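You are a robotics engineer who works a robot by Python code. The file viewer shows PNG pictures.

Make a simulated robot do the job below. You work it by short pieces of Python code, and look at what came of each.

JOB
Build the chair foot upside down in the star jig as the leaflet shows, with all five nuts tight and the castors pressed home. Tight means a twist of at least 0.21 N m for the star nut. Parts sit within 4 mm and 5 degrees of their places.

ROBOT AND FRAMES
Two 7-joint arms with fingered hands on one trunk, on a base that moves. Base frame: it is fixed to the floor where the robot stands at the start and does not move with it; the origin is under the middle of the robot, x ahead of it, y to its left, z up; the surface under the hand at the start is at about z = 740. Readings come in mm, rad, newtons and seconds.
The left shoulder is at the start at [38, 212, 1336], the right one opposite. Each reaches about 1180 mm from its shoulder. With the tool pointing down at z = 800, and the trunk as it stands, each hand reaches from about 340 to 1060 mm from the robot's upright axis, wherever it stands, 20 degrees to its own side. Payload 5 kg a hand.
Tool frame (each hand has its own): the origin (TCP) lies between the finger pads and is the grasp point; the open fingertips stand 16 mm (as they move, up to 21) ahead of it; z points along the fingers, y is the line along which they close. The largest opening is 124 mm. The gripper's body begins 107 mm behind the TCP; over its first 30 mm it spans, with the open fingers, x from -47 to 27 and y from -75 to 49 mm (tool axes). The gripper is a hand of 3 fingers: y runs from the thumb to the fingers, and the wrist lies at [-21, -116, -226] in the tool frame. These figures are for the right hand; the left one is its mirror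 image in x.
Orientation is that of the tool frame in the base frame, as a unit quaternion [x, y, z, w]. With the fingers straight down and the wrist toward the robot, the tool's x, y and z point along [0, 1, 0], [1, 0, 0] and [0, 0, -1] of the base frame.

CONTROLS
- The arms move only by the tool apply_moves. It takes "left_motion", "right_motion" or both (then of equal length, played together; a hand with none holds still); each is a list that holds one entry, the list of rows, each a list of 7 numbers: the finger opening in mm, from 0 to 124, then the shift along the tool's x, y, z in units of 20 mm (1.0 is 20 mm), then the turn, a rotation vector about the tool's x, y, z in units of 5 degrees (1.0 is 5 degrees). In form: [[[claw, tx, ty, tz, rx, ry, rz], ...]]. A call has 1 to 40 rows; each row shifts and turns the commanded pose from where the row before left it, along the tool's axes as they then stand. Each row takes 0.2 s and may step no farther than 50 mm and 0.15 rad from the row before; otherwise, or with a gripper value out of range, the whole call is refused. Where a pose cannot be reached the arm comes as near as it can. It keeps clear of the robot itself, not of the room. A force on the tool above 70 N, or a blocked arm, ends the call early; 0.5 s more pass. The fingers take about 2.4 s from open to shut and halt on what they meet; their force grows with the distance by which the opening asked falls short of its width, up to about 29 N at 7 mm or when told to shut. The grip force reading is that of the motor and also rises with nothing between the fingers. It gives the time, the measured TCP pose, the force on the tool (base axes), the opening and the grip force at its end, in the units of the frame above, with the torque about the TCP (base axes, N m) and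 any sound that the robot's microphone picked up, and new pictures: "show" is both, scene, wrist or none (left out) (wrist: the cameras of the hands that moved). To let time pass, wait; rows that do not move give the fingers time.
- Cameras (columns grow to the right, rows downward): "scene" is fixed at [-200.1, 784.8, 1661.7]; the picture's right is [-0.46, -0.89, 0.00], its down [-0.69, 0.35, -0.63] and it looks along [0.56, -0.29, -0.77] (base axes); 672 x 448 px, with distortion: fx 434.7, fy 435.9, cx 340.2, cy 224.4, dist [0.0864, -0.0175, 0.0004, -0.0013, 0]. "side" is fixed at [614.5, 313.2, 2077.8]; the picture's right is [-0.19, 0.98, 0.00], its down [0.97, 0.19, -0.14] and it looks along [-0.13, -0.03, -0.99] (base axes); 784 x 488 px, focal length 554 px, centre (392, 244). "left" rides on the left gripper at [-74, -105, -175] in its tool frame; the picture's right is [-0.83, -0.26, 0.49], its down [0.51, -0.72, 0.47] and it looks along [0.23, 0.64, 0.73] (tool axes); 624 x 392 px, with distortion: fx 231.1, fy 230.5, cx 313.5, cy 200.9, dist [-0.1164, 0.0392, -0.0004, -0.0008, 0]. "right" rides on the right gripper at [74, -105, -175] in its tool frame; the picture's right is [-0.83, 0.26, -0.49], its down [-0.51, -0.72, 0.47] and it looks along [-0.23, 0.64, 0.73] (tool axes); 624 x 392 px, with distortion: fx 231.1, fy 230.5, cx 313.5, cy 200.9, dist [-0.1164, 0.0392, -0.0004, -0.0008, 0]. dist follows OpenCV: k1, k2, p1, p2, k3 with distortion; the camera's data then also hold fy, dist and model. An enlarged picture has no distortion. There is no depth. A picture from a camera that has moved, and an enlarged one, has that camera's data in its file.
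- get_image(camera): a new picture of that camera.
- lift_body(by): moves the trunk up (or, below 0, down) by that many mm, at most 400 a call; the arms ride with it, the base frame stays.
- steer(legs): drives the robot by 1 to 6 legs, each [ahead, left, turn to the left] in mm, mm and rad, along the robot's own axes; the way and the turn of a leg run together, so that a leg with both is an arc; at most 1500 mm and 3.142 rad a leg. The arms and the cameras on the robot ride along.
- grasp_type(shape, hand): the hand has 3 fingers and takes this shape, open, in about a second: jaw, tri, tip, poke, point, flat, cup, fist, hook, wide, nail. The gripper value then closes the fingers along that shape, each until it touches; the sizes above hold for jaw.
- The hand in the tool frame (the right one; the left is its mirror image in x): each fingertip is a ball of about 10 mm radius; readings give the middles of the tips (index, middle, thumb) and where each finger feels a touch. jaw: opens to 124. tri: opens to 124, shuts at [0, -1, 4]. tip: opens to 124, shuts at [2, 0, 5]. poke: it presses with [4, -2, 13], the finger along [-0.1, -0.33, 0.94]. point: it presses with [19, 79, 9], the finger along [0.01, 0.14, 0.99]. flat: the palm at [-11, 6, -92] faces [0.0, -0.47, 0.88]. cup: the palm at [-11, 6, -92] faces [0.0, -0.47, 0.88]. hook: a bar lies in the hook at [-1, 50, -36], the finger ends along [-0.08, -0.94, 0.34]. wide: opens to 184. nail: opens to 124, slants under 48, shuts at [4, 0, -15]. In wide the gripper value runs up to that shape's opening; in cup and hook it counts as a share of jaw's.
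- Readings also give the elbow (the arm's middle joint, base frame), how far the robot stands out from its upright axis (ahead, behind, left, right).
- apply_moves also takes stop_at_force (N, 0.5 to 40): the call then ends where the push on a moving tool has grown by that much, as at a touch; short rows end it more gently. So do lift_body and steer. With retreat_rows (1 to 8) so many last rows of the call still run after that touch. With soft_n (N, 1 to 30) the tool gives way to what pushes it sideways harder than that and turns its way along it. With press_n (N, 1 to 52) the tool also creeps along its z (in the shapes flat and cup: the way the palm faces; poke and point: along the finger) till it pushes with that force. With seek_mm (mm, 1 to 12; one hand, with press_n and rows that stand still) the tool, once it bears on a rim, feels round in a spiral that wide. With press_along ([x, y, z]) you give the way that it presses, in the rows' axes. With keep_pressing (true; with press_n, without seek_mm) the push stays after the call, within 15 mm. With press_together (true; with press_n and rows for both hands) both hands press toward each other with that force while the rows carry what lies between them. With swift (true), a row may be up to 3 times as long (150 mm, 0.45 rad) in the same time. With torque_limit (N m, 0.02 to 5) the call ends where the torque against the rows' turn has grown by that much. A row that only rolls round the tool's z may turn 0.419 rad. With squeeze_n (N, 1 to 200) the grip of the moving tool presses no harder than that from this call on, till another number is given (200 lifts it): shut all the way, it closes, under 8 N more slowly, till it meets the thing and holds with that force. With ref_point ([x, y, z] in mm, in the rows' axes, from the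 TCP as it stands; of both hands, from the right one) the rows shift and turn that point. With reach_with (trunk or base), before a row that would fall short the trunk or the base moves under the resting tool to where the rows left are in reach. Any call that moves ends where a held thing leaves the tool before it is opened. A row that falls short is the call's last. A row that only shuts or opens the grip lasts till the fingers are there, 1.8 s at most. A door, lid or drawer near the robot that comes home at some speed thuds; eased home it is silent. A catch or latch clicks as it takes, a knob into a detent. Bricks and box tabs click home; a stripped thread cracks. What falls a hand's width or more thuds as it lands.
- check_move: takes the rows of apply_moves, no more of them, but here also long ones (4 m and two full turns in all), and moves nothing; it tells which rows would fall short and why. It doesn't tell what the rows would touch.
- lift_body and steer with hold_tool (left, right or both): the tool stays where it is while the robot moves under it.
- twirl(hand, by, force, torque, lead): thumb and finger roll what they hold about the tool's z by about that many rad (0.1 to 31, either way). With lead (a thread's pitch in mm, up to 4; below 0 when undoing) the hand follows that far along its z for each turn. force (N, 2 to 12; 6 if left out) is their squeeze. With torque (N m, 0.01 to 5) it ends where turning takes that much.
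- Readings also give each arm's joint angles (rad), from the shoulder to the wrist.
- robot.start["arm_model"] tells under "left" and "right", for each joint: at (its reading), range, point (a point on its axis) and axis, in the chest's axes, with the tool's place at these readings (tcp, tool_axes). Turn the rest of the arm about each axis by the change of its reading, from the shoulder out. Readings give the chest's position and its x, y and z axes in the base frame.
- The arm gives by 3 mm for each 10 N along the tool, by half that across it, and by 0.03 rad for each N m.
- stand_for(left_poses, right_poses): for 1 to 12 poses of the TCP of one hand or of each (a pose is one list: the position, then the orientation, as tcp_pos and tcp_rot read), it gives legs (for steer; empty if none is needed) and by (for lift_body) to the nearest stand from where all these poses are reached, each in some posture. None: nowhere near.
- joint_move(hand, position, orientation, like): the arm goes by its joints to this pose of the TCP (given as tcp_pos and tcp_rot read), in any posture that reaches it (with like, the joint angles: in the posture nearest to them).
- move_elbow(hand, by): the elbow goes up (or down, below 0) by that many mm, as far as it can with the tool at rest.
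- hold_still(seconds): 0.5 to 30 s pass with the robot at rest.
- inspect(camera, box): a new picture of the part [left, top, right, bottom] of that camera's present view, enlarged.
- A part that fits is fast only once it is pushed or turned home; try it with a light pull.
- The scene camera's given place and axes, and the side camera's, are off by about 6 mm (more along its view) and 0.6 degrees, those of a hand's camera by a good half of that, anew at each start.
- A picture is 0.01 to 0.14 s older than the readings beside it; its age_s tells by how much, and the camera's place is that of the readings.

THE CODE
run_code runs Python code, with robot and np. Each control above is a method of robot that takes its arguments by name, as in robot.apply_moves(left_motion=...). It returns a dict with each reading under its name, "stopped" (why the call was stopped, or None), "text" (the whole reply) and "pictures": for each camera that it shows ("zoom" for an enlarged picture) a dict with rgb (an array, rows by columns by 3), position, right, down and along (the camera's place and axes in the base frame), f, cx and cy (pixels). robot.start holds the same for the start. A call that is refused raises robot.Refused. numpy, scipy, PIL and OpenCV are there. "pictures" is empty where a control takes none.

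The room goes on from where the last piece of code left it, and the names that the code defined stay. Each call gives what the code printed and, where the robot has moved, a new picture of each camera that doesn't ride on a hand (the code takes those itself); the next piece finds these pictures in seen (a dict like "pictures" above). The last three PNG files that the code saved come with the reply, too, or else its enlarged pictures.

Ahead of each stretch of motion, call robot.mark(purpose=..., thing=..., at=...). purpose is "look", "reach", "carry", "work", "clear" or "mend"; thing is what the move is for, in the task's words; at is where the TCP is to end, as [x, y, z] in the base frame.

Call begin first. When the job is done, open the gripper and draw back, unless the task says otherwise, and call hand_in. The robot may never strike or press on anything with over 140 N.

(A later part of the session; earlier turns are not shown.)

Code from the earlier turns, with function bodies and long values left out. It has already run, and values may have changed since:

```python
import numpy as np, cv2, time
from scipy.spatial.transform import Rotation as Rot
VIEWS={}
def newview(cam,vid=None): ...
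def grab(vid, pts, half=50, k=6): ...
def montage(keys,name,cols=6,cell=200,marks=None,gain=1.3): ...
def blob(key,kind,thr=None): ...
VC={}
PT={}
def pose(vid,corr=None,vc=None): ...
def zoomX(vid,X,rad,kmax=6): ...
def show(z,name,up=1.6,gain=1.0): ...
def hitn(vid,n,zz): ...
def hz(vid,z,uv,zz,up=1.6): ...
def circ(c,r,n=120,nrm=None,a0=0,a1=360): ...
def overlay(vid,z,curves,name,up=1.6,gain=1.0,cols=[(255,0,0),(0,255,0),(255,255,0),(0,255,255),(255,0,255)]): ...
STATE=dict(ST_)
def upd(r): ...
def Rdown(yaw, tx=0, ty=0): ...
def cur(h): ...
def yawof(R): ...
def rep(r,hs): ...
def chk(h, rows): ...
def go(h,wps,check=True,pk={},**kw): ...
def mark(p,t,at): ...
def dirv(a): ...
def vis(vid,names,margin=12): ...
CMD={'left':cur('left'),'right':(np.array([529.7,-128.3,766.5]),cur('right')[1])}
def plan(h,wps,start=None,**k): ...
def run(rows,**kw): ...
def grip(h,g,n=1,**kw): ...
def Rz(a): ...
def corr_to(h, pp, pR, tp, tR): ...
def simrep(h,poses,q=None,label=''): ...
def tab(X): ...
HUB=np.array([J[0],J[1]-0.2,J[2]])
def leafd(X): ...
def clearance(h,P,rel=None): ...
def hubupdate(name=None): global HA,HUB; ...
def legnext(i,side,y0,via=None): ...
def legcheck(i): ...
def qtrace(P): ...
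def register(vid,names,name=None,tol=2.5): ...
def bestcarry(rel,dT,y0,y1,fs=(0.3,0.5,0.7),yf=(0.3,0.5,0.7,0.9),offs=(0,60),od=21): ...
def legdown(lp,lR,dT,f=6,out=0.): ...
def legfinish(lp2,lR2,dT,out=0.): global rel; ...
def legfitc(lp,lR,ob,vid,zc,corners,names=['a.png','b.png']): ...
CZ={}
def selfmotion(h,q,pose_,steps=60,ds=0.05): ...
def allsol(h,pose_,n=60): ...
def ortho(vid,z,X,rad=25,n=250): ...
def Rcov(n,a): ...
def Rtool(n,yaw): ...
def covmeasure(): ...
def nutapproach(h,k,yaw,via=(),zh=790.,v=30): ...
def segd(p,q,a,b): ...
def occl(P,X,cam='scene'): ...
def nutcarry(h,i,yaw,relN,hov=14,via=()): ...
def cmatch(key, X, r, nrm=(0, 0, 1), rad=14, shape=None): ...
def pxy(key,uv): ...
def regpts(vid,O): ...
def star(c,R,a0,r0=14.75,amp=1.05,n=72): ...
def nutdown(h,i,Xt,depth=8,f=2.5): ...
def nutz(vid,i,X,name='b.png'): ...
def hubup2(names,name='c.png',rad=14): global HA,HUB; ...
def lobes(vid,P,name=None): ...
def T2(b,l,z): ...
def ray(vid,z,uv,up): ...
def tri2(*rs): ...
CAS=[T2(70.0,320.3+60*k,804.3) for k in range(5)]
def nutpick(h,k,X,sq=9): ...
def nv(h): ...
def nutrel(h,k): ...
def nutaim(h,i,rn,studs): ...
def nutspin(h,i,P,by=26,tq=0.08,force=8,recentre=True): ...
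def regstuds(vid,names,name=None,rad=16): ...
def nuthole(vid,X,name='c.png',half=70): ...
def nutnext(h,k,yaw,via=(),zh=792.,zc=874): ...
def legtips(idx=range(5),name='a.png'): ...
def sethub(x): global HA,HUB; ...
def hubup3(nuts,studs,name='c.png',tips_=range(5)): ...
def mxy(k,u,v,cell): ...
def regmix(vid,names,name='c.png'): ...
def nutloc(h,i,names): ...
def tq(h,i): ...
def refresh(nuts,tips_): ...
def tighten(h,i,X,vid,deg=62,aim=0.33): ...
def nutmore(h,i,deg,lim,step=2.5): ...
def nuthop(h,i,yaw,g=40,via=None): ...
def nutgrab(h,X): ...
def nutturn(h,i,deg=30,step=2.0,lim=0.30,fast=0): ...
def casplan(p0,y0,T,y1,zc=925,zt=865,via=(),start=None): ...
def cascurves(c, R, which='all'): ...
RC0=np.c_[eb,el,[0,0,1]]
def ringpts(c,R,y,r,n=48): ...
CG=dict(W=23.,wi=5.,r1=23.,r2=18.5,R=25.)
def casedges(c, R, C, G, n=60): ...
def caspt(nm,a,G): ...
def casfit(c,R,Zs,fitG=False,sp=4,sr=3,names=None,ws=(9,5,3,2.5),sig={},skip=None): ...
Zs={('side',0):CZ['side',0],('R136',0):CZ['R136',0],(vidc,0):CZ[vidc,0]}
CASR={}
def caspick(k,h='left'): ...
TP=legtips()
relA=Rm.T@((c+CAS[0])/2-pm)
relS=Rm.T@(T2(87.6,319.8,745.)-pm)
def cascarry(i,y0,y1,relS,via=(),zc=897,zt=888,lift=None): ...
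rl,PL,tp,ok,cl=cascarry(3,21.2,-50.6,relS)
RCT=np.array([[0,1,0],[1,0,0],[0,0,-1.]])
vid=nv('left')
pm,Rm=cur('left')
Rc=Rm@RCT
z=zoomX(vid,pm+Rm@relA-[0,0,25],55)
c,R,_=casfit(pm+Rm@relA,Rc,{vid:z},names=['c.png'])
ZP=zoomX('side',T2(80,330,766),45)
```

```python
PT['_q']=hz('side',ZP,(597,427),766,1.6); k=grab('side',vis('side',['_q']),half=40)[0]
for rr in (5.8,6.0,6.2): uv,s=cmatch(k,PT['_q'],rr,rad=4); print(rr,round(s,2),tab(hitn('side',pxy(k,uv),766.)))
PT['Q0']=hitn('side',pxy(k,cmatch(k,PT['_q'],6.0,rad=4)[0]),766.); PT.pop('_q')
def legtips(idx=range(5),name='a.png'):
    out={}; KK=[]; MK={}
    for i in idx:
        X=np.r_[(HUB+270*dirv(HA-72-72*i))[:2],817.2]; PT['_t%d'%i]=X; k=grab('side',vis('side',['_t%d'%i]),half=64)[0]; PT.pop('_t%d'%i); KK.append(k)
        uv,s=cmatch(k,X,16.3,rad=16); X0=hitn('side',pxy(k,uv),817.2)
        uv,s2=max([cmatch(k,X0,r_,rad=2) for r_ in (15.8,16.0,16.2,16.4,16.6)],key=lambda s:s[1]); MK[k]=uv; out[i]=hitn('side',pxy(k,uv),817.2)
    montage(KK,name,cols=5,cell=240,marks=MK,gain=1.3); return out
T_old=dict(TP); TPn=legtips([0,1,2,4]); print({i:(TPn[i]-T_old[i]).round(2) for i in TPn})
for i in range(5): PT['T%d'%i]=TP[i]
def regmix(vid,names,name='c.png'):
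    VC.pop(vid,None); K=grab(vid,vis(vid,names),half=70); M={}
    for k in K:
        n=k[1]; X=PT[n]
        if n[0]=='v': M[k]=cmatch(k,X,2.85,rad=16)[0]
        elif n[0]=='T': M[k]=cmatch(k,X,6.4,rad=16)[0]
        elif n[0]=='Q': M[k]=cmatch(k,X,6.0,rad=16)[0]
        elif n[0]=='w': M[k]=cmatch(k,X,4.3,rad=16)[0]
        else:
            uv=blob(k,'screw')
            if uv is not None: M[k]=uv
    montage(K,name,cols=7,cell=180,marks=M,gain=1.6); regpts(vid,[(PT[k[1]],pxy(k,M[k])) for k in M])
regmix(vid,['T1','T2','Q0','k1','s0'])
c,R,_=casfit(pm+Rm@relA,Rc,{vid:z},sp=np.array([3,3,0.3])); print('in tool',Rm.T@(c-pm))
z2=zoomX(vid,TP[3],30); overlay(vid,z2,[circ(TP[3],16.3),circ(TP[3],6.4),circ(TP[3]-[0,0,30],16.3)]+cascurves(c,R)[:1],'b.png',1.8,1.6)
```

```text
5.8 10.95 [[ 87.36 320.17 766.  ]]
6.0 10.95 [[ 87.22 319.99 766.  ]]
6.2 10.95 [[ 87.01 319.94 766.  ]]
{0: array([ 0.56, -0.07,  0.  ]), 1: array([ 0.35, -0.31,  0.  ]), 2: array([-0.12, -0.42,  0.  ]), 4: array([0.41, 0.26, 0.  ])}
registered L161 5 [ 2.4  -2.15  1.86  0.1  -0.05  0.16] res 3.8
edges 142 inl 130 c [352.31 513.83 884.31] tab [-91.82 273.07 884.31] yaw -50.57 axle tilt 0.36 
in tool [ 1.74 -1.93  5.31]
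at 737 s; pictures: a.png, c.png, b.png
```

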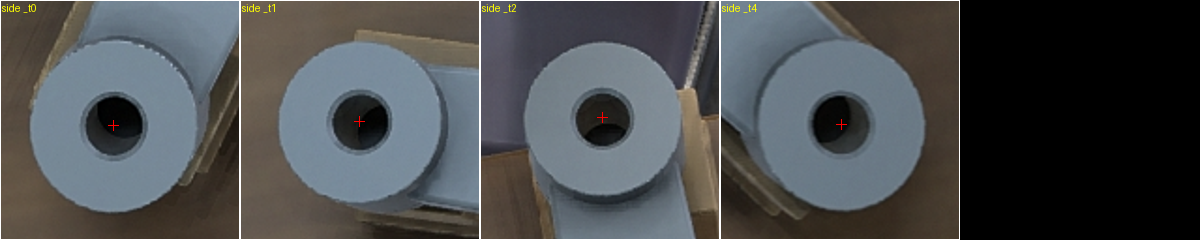

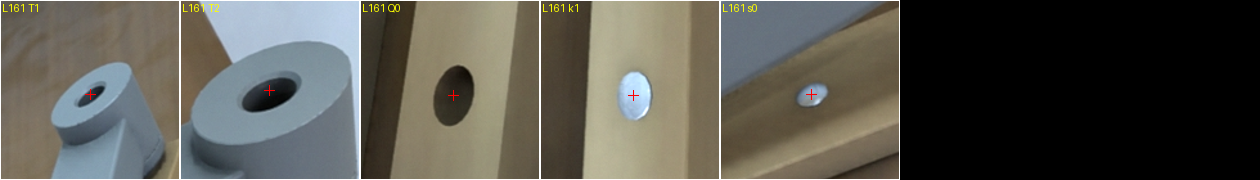

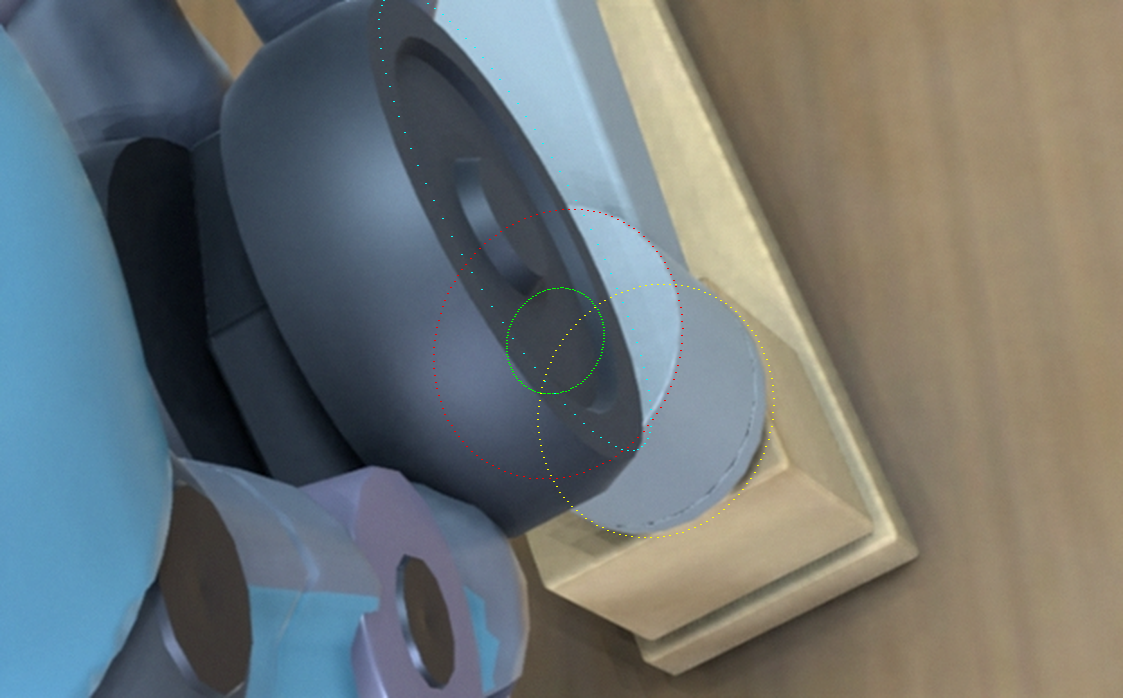

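```python
print(list(VIEWS)[-3:])
v0_=list(VIEWS)[-2]
R0,C0=pose(v0_); R1,C1=pose(vid)
c_pick=np.array([485.04,614.77,800.12]); Y0=(c_pick-C0)@R0; Y1=(c-C1)@R1; print(Y0,Y1,Y0[:2]/Y0[2]*215,Y1[:2]/Y1[2]*215)
pk_p=np.array([486.1,616.1,805.4]); Rp=Rdown(21.03); print('cam in tool at pick',Rp.T@(C0-pk_p),'now',Rm.T@(C1-pm), 'rot',np.degrees(Rot.from_matrix((Rp.T@R0).T@(Rm.T@R1)).as_rotvec()))
cands=[]
for dz in (0,):
    cc,RR,_=casfit(c,R,{vid:zoomX(vid,c,32)},sp=np.array([3,3,0.3]),sr=3,ws=(4,3,2.5),names=['c.png']); print(Rm.T@(cc-pm))
```

```text
['L159', 'L160', 'L161']
[ -1.86  52.83 218.54] [ -1.37  53.65 218.94] [-1.83 51.98] [-1.35 52.68]
cam in tool at pick [ -80.08 -104.75 -178.05] now [ -77.85 -105.87 -178.21] rot [ 0.27 -0.27 -0.16]
edges 150 inl 141 c [352.24 513.93 884.45] tab [-91.84 273.2  884.45] yaw -50.60 axle tilt 0.41 
[ 1.75 -2.06  5.17]
at 737 s; pictures: c.png
```

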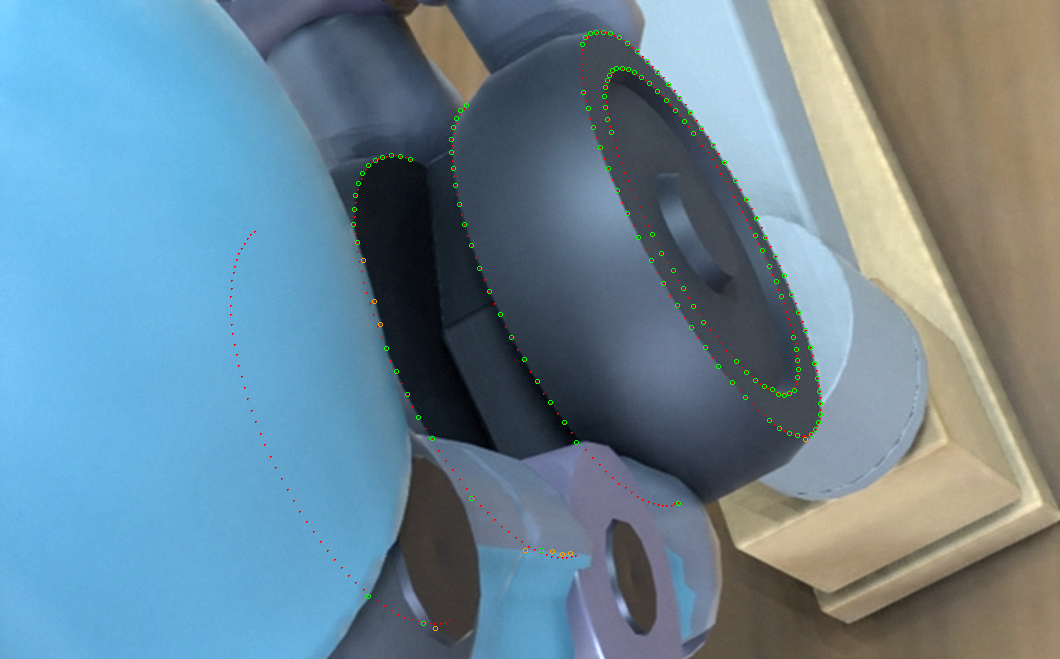

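```python
TP[3]=TP[3]+[0.3,-0.1,0]
for i in TPn: TP[i]=TPn[i]; PT['T%d'%i]=TP[i]
def Ry(a): return Rot.from_euler('y',a,degrees=True).as_matrix()
def casdown(i,c,Rw,lean=2.2,off=17.9,f=5,depth=16):
    pm,Rm=cur('left'); yaw=np.degrees(np.arctan2(Rw[1,0],Rw[0,0])); tip=c+off*dirv(yaw)+Rm[:,2]*57; Rc=Rm@RCT@Ry(-lean); yaw_t=yawof(Rm)
    print('tip',tip,'off hole',tip-TP[i]); rt=Rm.T@(tip-pm); a,Ra=corr_to('left',tip,Rc,TP[i]+[0,0,3],Rz(yaw_t)); mark('carry','castor',pm+TP[i]-tip-[0,0,10])
    r=go('left',[(a,Ra,None)],pk=dict(v=6,acc=0.5))
    pm,Rm=cur('left'); X=pm+Rm@rt; print('tip by reading',X-TP[i]); return rt
rt=casdown(3,(c+cc)/2,RR)
def casmeas(names,relA,pics=('c.png','b.png')):
    vid=nv('left'); regmix(vid,names,pics[1]); pm,Rm=cur('left'); c0=pm+Rm@relA
    z=zoomX(vid,c0,34); c,R,_=casfit(c0,Rm@RCT,{vid:z},sp=np.array([3,3,0.4]),sr=2,ws=(8,5,3,2.5),names=[pics[0]]); print('in tool',Rm.T@(c-pm)); return vid,c,R
relA=np.array([1.0,-1.9,5.2])
vid,c,R=casmeas(['T1','T2','Q0','k1','s0'],relA); pm,Rm=cur('left')
yaw=np.degrees(np.arctan2(R[1,0],R[0,0])); tip=c+17.9*dirv(yaw)+Rm[:,2]*57; print('tip off hole',tip-TP[3])
```

```text
tip [363.27 500.4  827.38] off hole [-0.89  3.15 10.18]
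left t 738.0 p [354.4 506.6 882.3] yaw -51.10 z [-0.97  1.36] F [0.0, -0.4, -0.5] T [0.0, -0.01, -0.02] gap 38.3 grip 27.9 q [ 1.37  1.84 -1.74  2.09  2.03 -0.52 -1.11] el [-45.6, 684.2, 1375.4]
  | left_touch: [[-11.9, 22.5, 4.7], [11.8, 23.1, 4.0], [1.1, -24.3, 2.3]] | left joints allow a turn about the tool's z of: [2.793, -0.175]
tip by reading [ 0.68 -0.34  2.59]
registered L162 5 [ 0.5  -0.9   0.38  0.18  0.06  1.59] res 3.2
edges 144 inl 138 c [354.8  509.2  877.58] tab [-91.19 267.86 877.58] yaw -50.55 axle tilt 0.30 
in tool [ 1.94 -1.63  4.77]
tip off hole [ 1.06 -0.52  3.41]
at 738 s; pictures: scene, side, b.png, c.png
```

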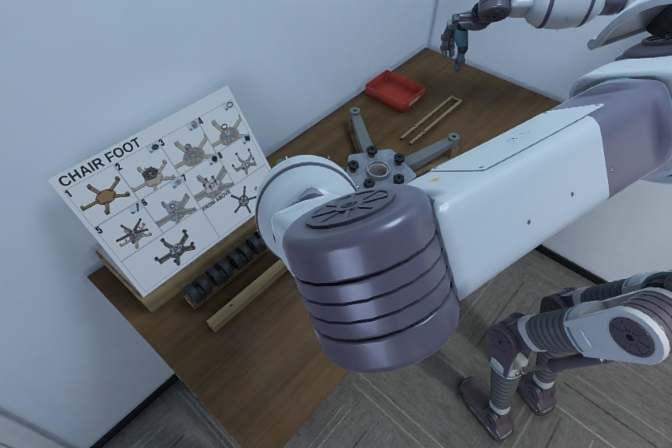

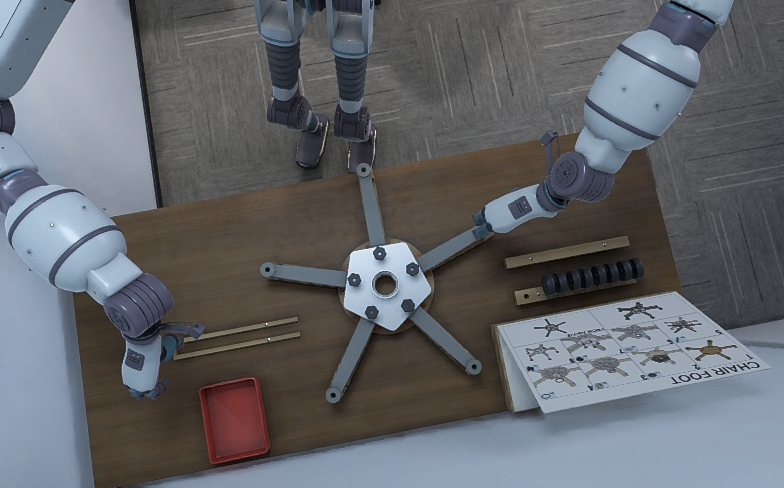

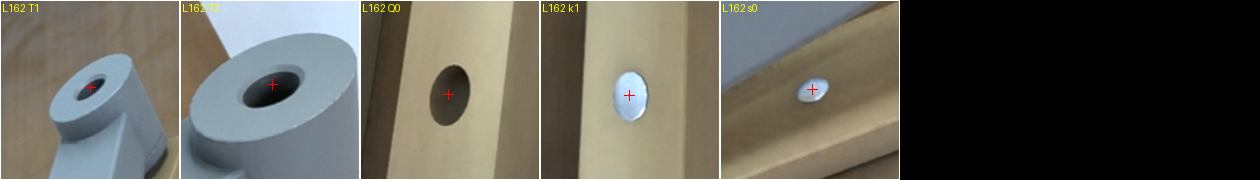

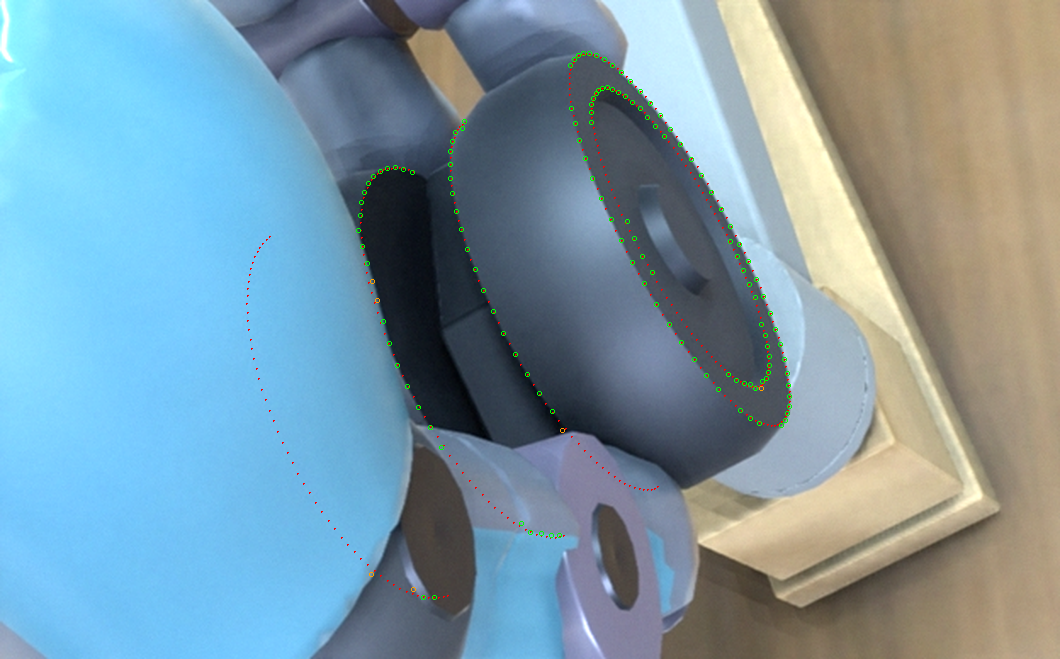

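```python
def casin(i,tip,c,f=6):
    pm,Rm=cur('left'); e=np.r_[(TP[i]-tip)[:2],0]*0.75; a=CMD['left'][0]+e; dz=c[2]-852.0+1.0; mark('carry','castor',pm+e-[0,0,dz])
    r=go('left',[(a-[0,0,1.5],None,None,1.0),(a-[0,0,dz],None,None)],pk=dict(v=3.0,acc=0.7),stop_at_force=f)
    p2,_=cur('left'); print('axle z about',c[2]+p2[2]-pm[2]); return r
r=casin(3,tip,c)
vid,c,R=casmeas(['T1','T2','Q0','k1','s0'],relA); print('axle from hole',c-TP[3],(c-TP[3])@dirv(-50.6),(c-TP[3])@dirv(39.4))
```

```text
STOPPED: stopped in row 10 (left hand): the force on the tool changed by as much as was asked; the commanded pose now lies on the row's line, as far along as the tool got
left t 740.5 p [355.7 507.7 862. ] yaw -51.10 z [-1.04  1.21] F [-0.3, -2.7, -0.5] T [-0.03, 0.02, -0.04] gap 35.6 grip 27.7 q [ 1.36  1.81 -1.77  2.07  2.05 -0.49 -1.14] el [-35.0, 683.3, 1363.2]
  | left_touch: [[-12.8, 23.1, 5.7], [12.1, 22.1, 4.1], [-1.4, -23.7, 3.8]] | left joints allow a turn about the tool's z of: [2.793, -0.175] | stopped in row 10 (left hand): the force on the tool changed by as much as was asked; the commanded pose now lies on the row's line, as far along as the tool got
axle z about 857.2848762855529
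registered L163 5 [ 1.08 -0.96  0.55  0.15  0.41  0.15] res 4.3
edges 149 inl 137 c [354.01 509.36 858.51] tab [-91.86 268.3  858.51] yaw -49.05 axle tilt -0.70 
in tool [-0.27 -2.25  3.55]
axle from hole [-10.15  12.11  41.31] -15.797866847496493 -0.15251006077275697
at 740 s; pictures: scene, side, b.png, c.png
```

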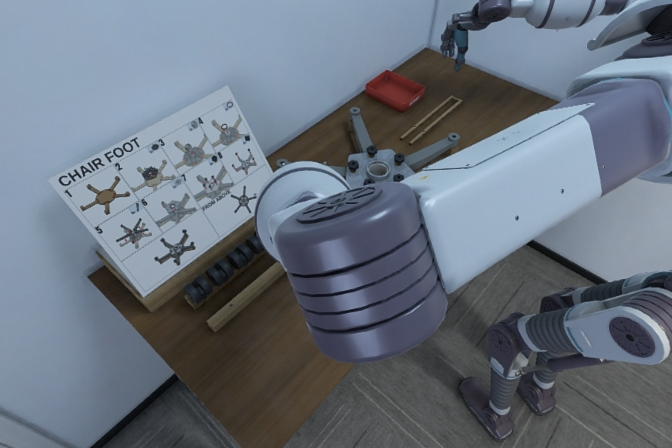

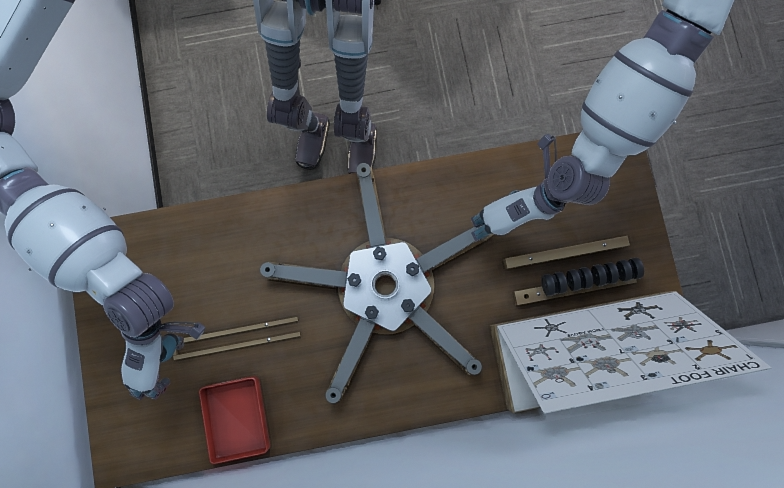

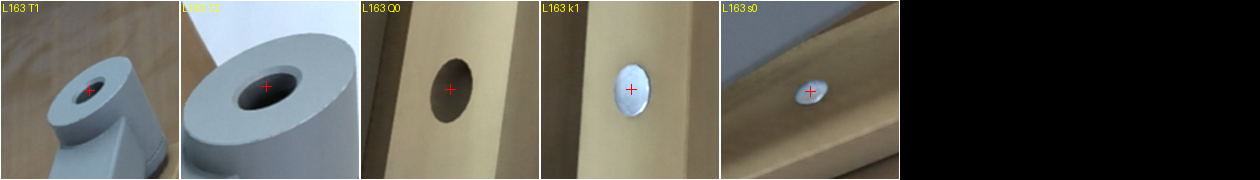

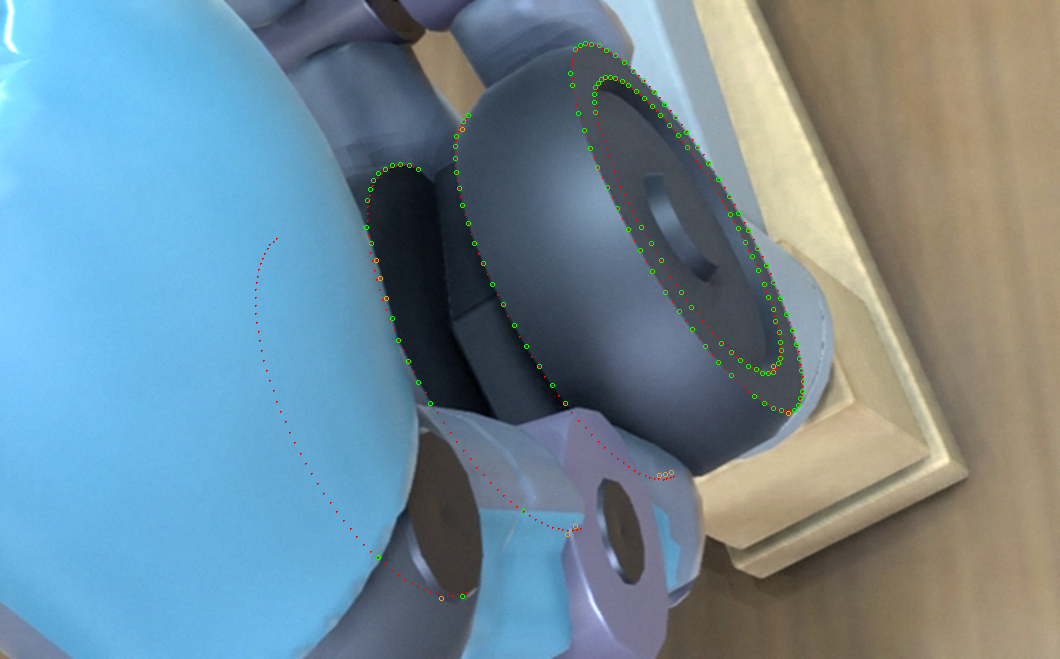

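```python
pm,Rm=cur('left'); mark('work','castor',pm-[0,0,6])
r=run({'left':[[0,0,0,0,0,0,0]]*4},press_n=30); print(r['text'][-500:]); print(STATE['left_fingertips'])
vid,c,R=casmeas(['T1','T2','Q0','k1','s0'],np.array([0,-2,3.0])); print('axle from hole',c-TP[3],(c-TP[3])@dirv(-50.6),(c-TP[3])@dirv(39.4))
```

```text
left t 741.6 p [354.7 508.9 859. ] yaw -51.10 z [-1.3   1.97] F [-3.7, -0.2, 23.2] T [0.25, 0.23, -0.03] gap 35.6 grip 27.9 q [ 1.34  1.8  -1.76  2.06  2.02 -0.48 -1.12] el [-30.7, 683.8, 1364.9]
  | left_mean force: [-2.28, -1.18, 16.95] | left_touch: [[-12.4, 22.9, 4.2], [12.4, 22.3, 3.8], [-0.3, -24.4, 1.8]] | right_mean force: [0.06, -0.08, 0.14] | left joints allow a turn about the tool's z of: [2.967, -0.175]
i
right_fingertips: [[11.7, 39.7, 3.7], [-12.1, 38.7, 4.7], [-1.4, -40.4, 2.9]]
right_joint angles: [1.41, 0.625, -1.384, 1.674, 0.569, -1.372, 1.372]
right_elbow: [410.8, -462.2, 1161.7]
left joints allow a turn about the tool's z of: [2.967, -0.175]
trunk travel left (down, up): [-518.0, 45.0]
robot x, y, heading: [-0.3, 0.7, -0.002]
stands out: [864.0, 260.0, 767.0, 550.0]
chest position: [17.7, -1.9, 1339.9]
chest axes: [[0.9591, 0.0005, -0.283], [0.0, 1.0, 0.0016], [0.283, -0.0015, 0.9591]]
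[[-12.3, 26.6, 4.4], [11.8, 27.4, 5.3], [-0.6, -27.9, 3.7]]
registered L164 5 [ 1.6  -0.25  0.72  0.42 -0.29  0.87] res 4.6
edges 151 inl 140 c [354.2  509.71 857.36] tab [-91.56 268.55 857.36] yaw -50.26 axle tilt -0.22 
in tool [ 0.11 -0.87  1.68]
axle from hole [-9.95 12.46 40.16] -15.944143573132573 0.21441747808976608
at 742 s; pictures: scene, side, b.png, c.png
```

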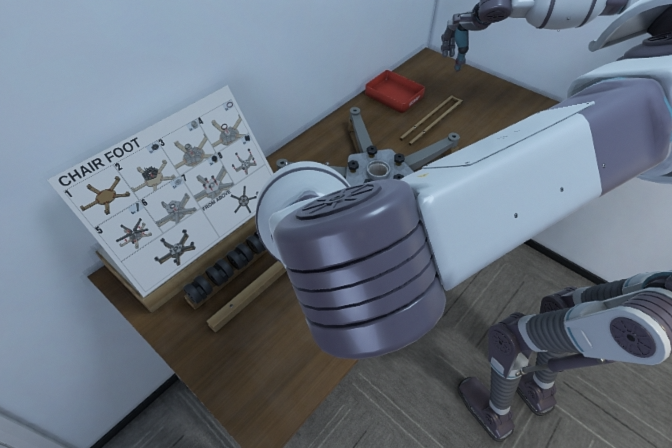

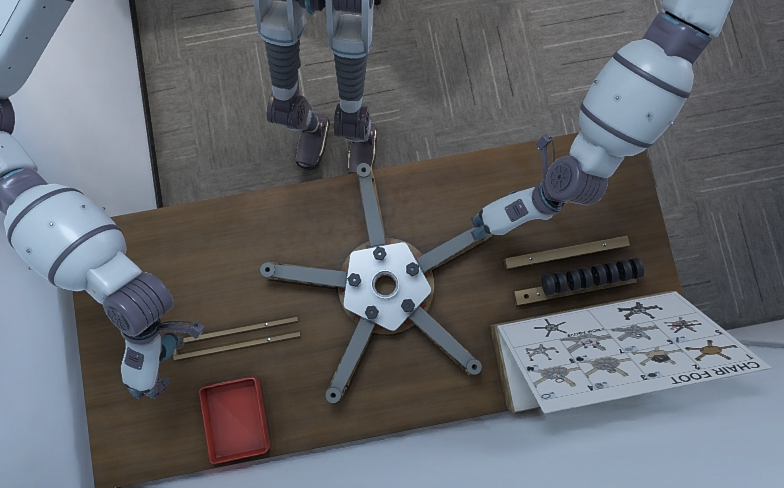

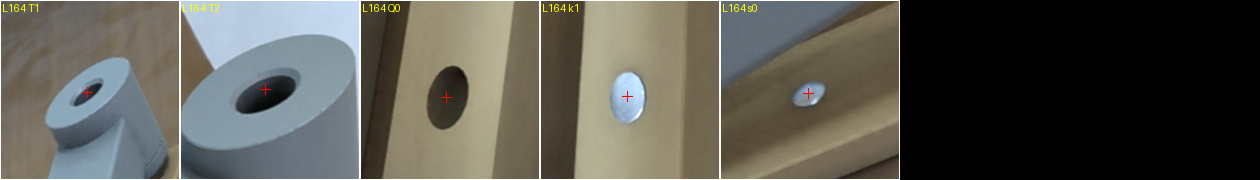

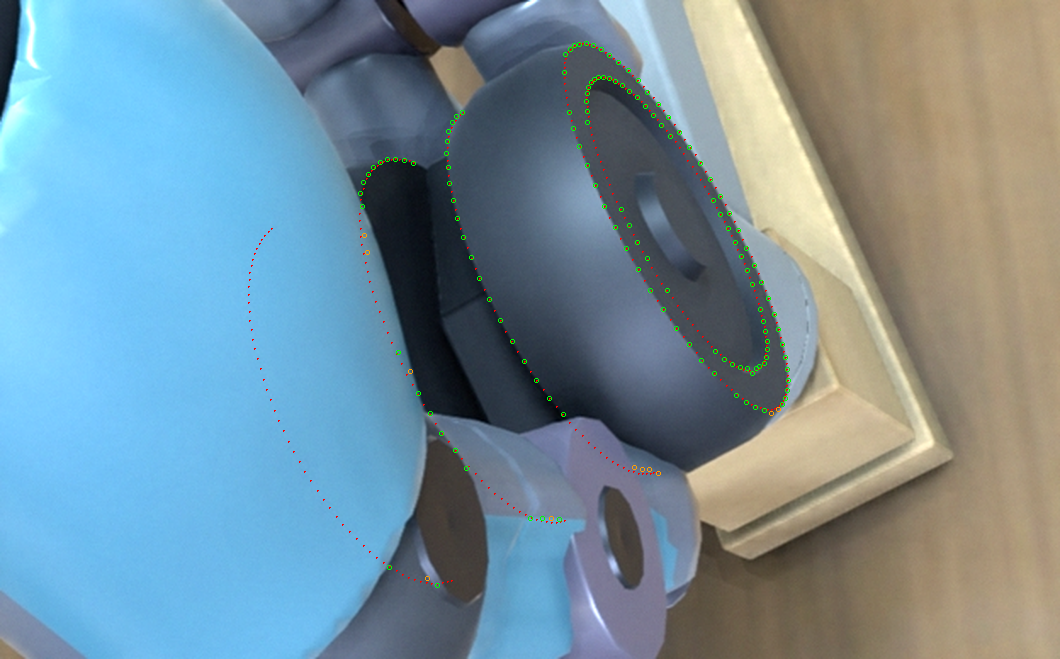

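```python
pm,Rm=cur('left'); mark('work','castor',pm-[0,0,6])
r=run({'left':[[0,0,0,0,0,0,0]]*7},press_n=45); print(STATE['left_fingertips']); print([ (k,r[k]) for k in r if k not in STATE or 'sound' in k or 'hear' in k][:0],[k for k in r if not k.startswith(('left','right'))])
pm,Rm=cur('left'); vid,c,R=casmeas(['T1','T2','Q0','k1','s0'],np.array([0,-1,1.0])); print('axle from hole',c-TP[3],(c-TP[3])@dirv(-50.6),(c-TP[3])@dirv(39.4))
```

```text
left t 743.5 p [355.5 505.4 835.8] yaw -51.20 z [0.02 0.98] F [-1.9, -1.0, 31.0] T [-0.45, -0.56, -0.11] gap 34.6 grip 28.2 q [ 1.35  1.77 -1.82  2.03  2.1  -0.42 -1.23] el [-19.3, 689.5, 1358.7]
  | left_mean force: [-2.66, -0.41, 24.31] | left_touch: [[-10.8, 18.5, -0.6], [7.5, 18.3, 8.3], [0.3, -23.9, -1.6]] | right_mean force: [-0.12, 0.28, -0.16] | left joints allow a turn about the tool's z of: [2.967, -0.175] | heard: snap
[[-11.1, 21.0, 3.8], [12.6, 24.3, 0.5], [0.2, -30.3, 3.1]]
[] ['stopped', 'text', 't', 'trunk travel left (down, up)', 'robot x, y, heading', 'stands out', 'chest position', 'chest axes', 'heard', 'pictures']
registered L165 5 [-0.07 -0.43 -0.73  0.06 -0.05  0.07] res 5.2
edges 94 inl 64 c [356.05 506.   834.71] tab [-91.19 264.43 834.71] yaw -49.53 axle tilt 1.41 
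in tool [ 0.79 -0.11  1.1 ]
axle from hole [-8.11  8.75 17.51] -11.912151140163001 -0.711870776565652
at 743 s; pictures: scene, side, b.png, c.png
```

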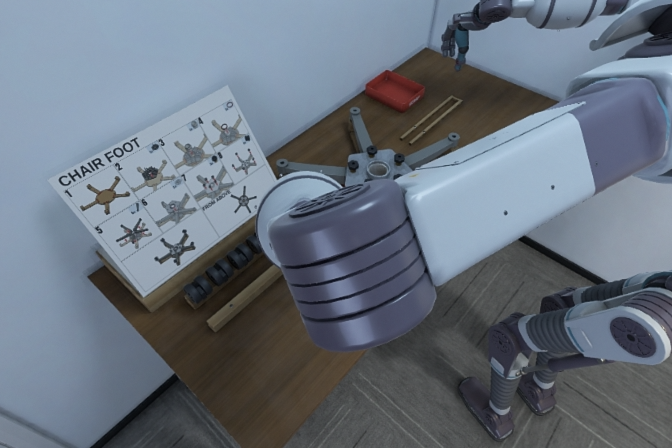

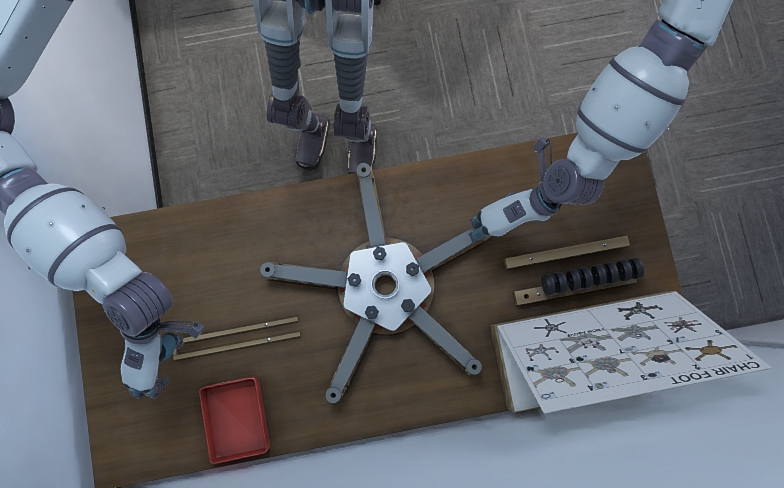

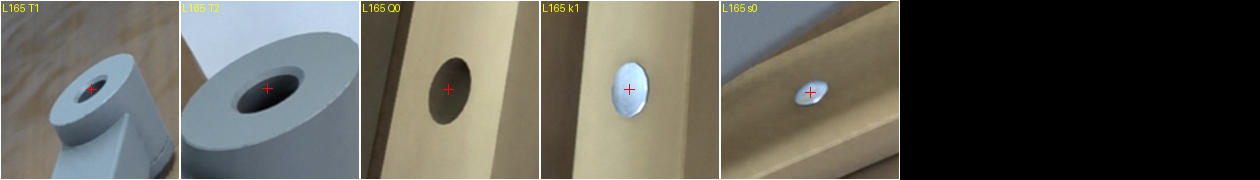

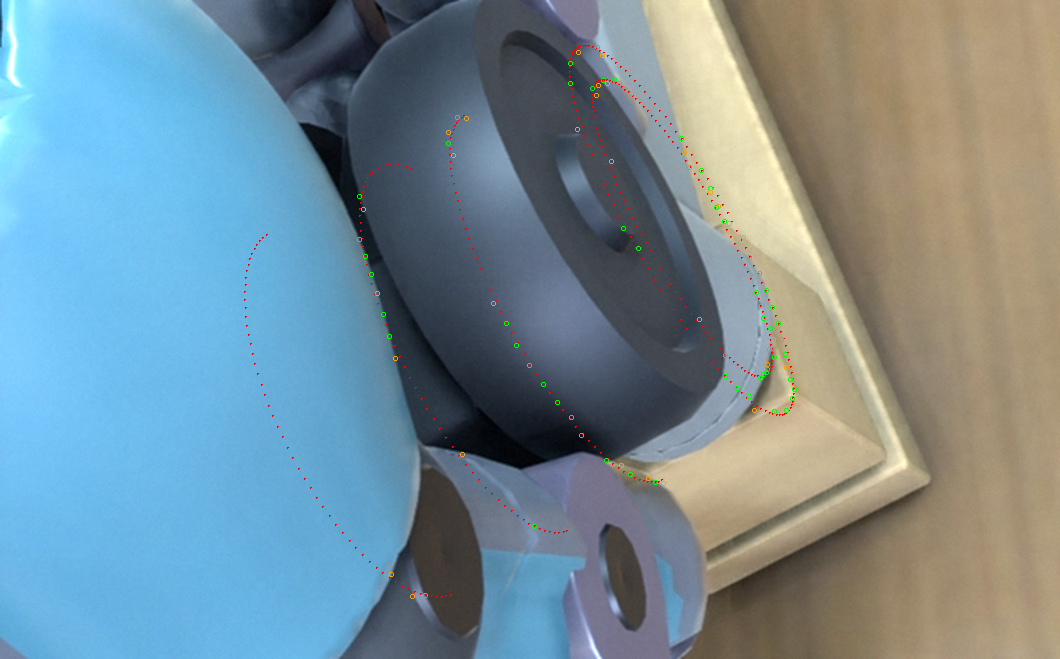

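```python
c0=TP[3]-16*dirv(-50.6)+[0,0,35]; z=zoomX(vid,c0,38)
best=None
for y in (-56,-50,-44,-38):
    c0=TP[3]-16*dirv(y)+[0,0,35]; c,R,_=casfit(c0,Rz(y),{vid:z},sp=np.array([1.5,1.5,2]),sr=3,ws=(8,5,3,2.5),names=['c%d.png'%abs(y)] if y==-44 else None); print('   axle from hole',c-TP[3],np.linalg.norm((c-TP[3])[:2]))
r=upd(robot.hold_still(seconds=0.5)); rep(r,['left'])
```

```text
edges 81 inl 66 c [354.24 510.48 852.5 ] tab [-91.24 269.26 852.5 ] yaw -57.09 axle tilt -0.50 
   axle from hole [-9.92 13.23 35.3 ] 16.539494664811624
edges 129 inl 122 c [355.16 508.05 853.66] tab [-91.27 266.66 853.66] yaw -50.52 axle tilt 0.03 
   axle from hole [-9.   10.8  36.46] 14.059328624861786
edges 86 inl 66 c [353.   508.33 853.78] tab [-93.17 267.71 853.78] yaw -45.40 axle tilt 0.23 
   axle from hole [-11.15  11.08  36.58] 15.723762658856653
edges 82 inl 61 c [352.29 507.04 850.16] tab [-94.31 266.76 850.16] yaw -38.36 axle tilt -1.88 
   axle from hole [-11.86   9.79  32.96] 15.382081601905902
left t 744.0 p [355.6 505.3 835.6] yaw -51.10 z [0.31 0.84] F [-3.2, 0.1, 30.7] T [-0.4, -0.55, -0.1] gap 34.7 grip 28.0 q [ 1.36  1.77 -1.83  2.03  2.12 -0.42 -1.24] el [-18.0, 687.9, 1355.2]
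  | left_mean force: [-3.08, -0.58, 30.49] | left_touch: [[-10.8, 17.6, -1.4], [7.8, 18.2, 7.8], [0.4, -24.3, -1.7]] | right_mean force: [0.33, -0.46, 0.4]
at 744 s; pictures: scene, side, c44.png
```

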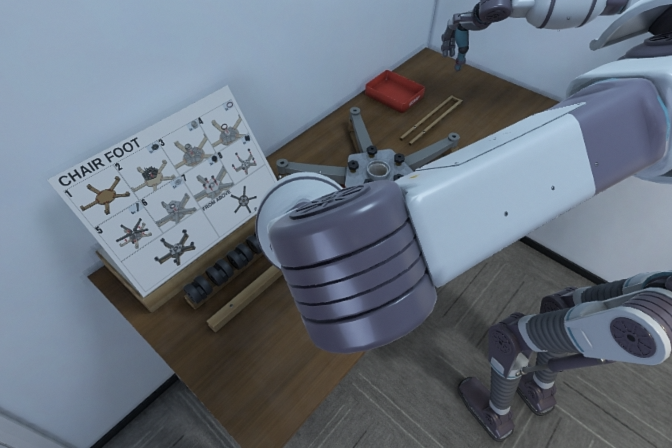

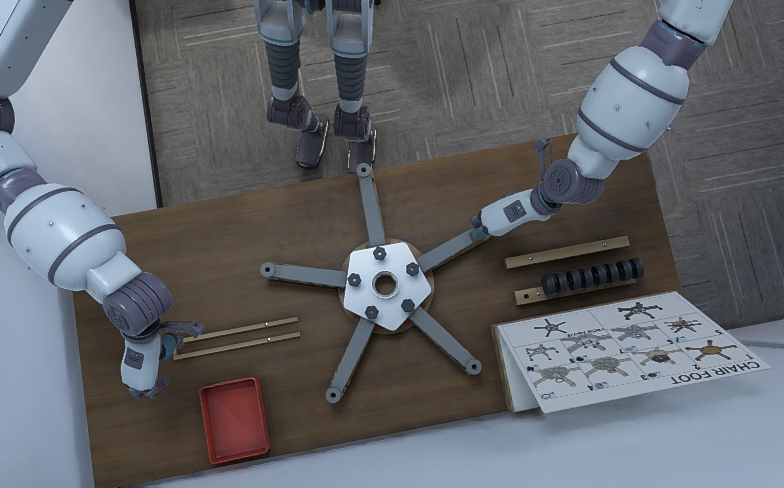

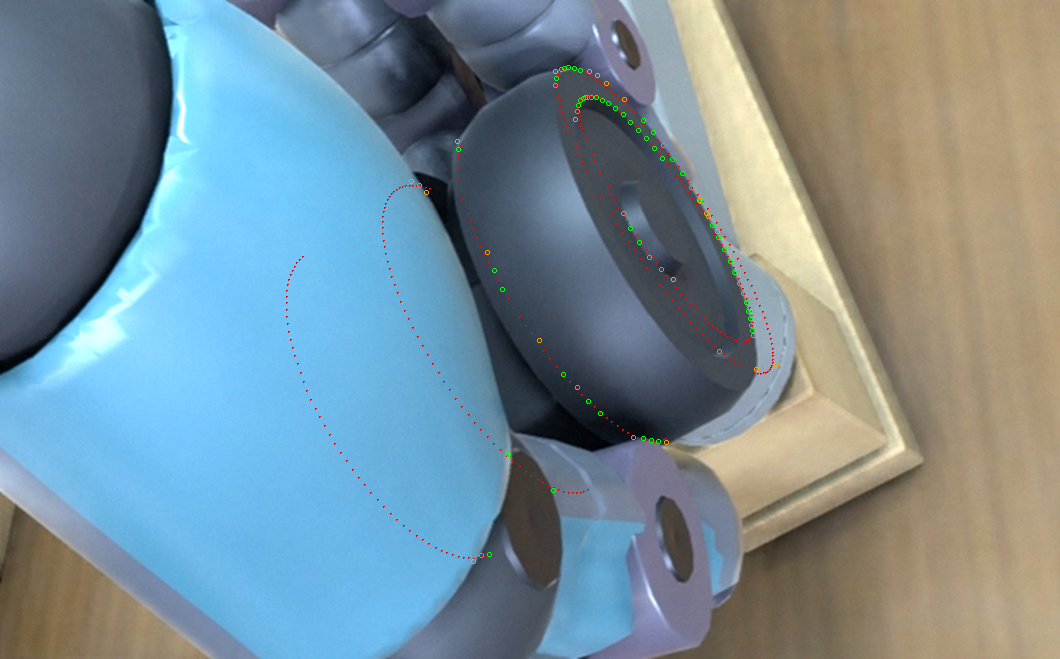

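```python
pm,Rm=cur('left'); mark('work','castor',pm+[0,0,2])
r=run({'left':[[0,0,0,-0.25,0,0,0],[0,0,0,-0.22,0,0,0]]})
pm,Rm=cur('left'); ax=Rm.T@(np.r_[TP[3][:2],pm[2]]-pm); print(ax)
r=upd(robot.apply_moves(left_motion=[[[0,0,0,0,0,0,0.33]]*3],ref_point=[float(ax[0]),float(ax[1]),0],torque_limit=0.3)); CMD['left']=cur('left'); rep(r,['left'])
pm,Rm=cur('left'); F=np.array(STATE['left_wrist_force']); T=np.array(STATE['left_torque']); print('about stem',(T+np.cross((pm-TP[3])/1000,F))[2])
vid=nv('left'); regmix(vid,['T1','T2','Q0','k1','s0'],'b.png'); z=zoomX(vid,c0,38)
for y in (-55.5,-50.5):
    c0=TP[3]-15*dirv(y)+[0,0,36]; c,R,_=casfit(c0,Rz(y),{vid:z},sp=np.array([1.5,1.5,2]),sr=3,ws=(8,5,3,2.5),names=['c%d.png'%abs(y)]); print('   axle from hole',c-TP[3],np.linalg.norm((c-TP[3])[:2]))
```

```text
left t 744.9 p [356.2 506.7 837.3] yaw -50.99 z [0.06 0.87] F [1.5, -1.7, 10.1] T [-0.36, -0.52, -0.11] gap 32.7 grip 28.0 q [ 1.35  1.78 -1.81  2.04  2.1  -0.42 -1.23] el [-19.6, 686.9, 1357.5]
  | left_touch: [[-11.5, 18.6, -1.3], [9.4, 19.9, 7.3], [-0.3, -24.3, -1.1]] | left joints allow a turn about the tool's z of: [2.967, -0.175]
[ 0.24 12.35 -0.14]
left t 745.9 p [356.5 506.2 837.3] yaw -55.56 z [-0.2   1.02] F [0.9, -3.1, 7.6] T [-0.38, -0.49, 0.09] gap 33.1 grip 27.9 q [ 1.36  1.76 -1.81  2.01  2.13 -0.49 -1.31] el [-17.5, 690.9, 1355.5]
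  | left_touch: [[-12.4, 19.5, -2.0], [9.1, 17.4, 7.3], [-2.2, -22.6, -0.7]] | left joints allow a turn about the tool's z of: [2.793, -0.349]
about stem 0.10568545046588643
registered L166 5 [ 2.05  0.3   2.88  0.68 -0.65 -0.04] res 4.6
edges 94 inl 76 c [354.1  509.64 855.97] tab [-91.68 268.53 855.97] yaw -52.48 axle tilt -0.44 
   axle from hole [-10.06  12.39  38.77] 15.963990626803133
edges 127 inl 121 c [355.8  508.32 853.27] tab [-90.58 266.68 853.27] yaw -50.61 axle tilt -0.11 
   axle from hole [-8.36 11.07 36.07] 13.876107397903263
at 746 s; pictures: scene, side, b.png, c55.png, c50.png
```

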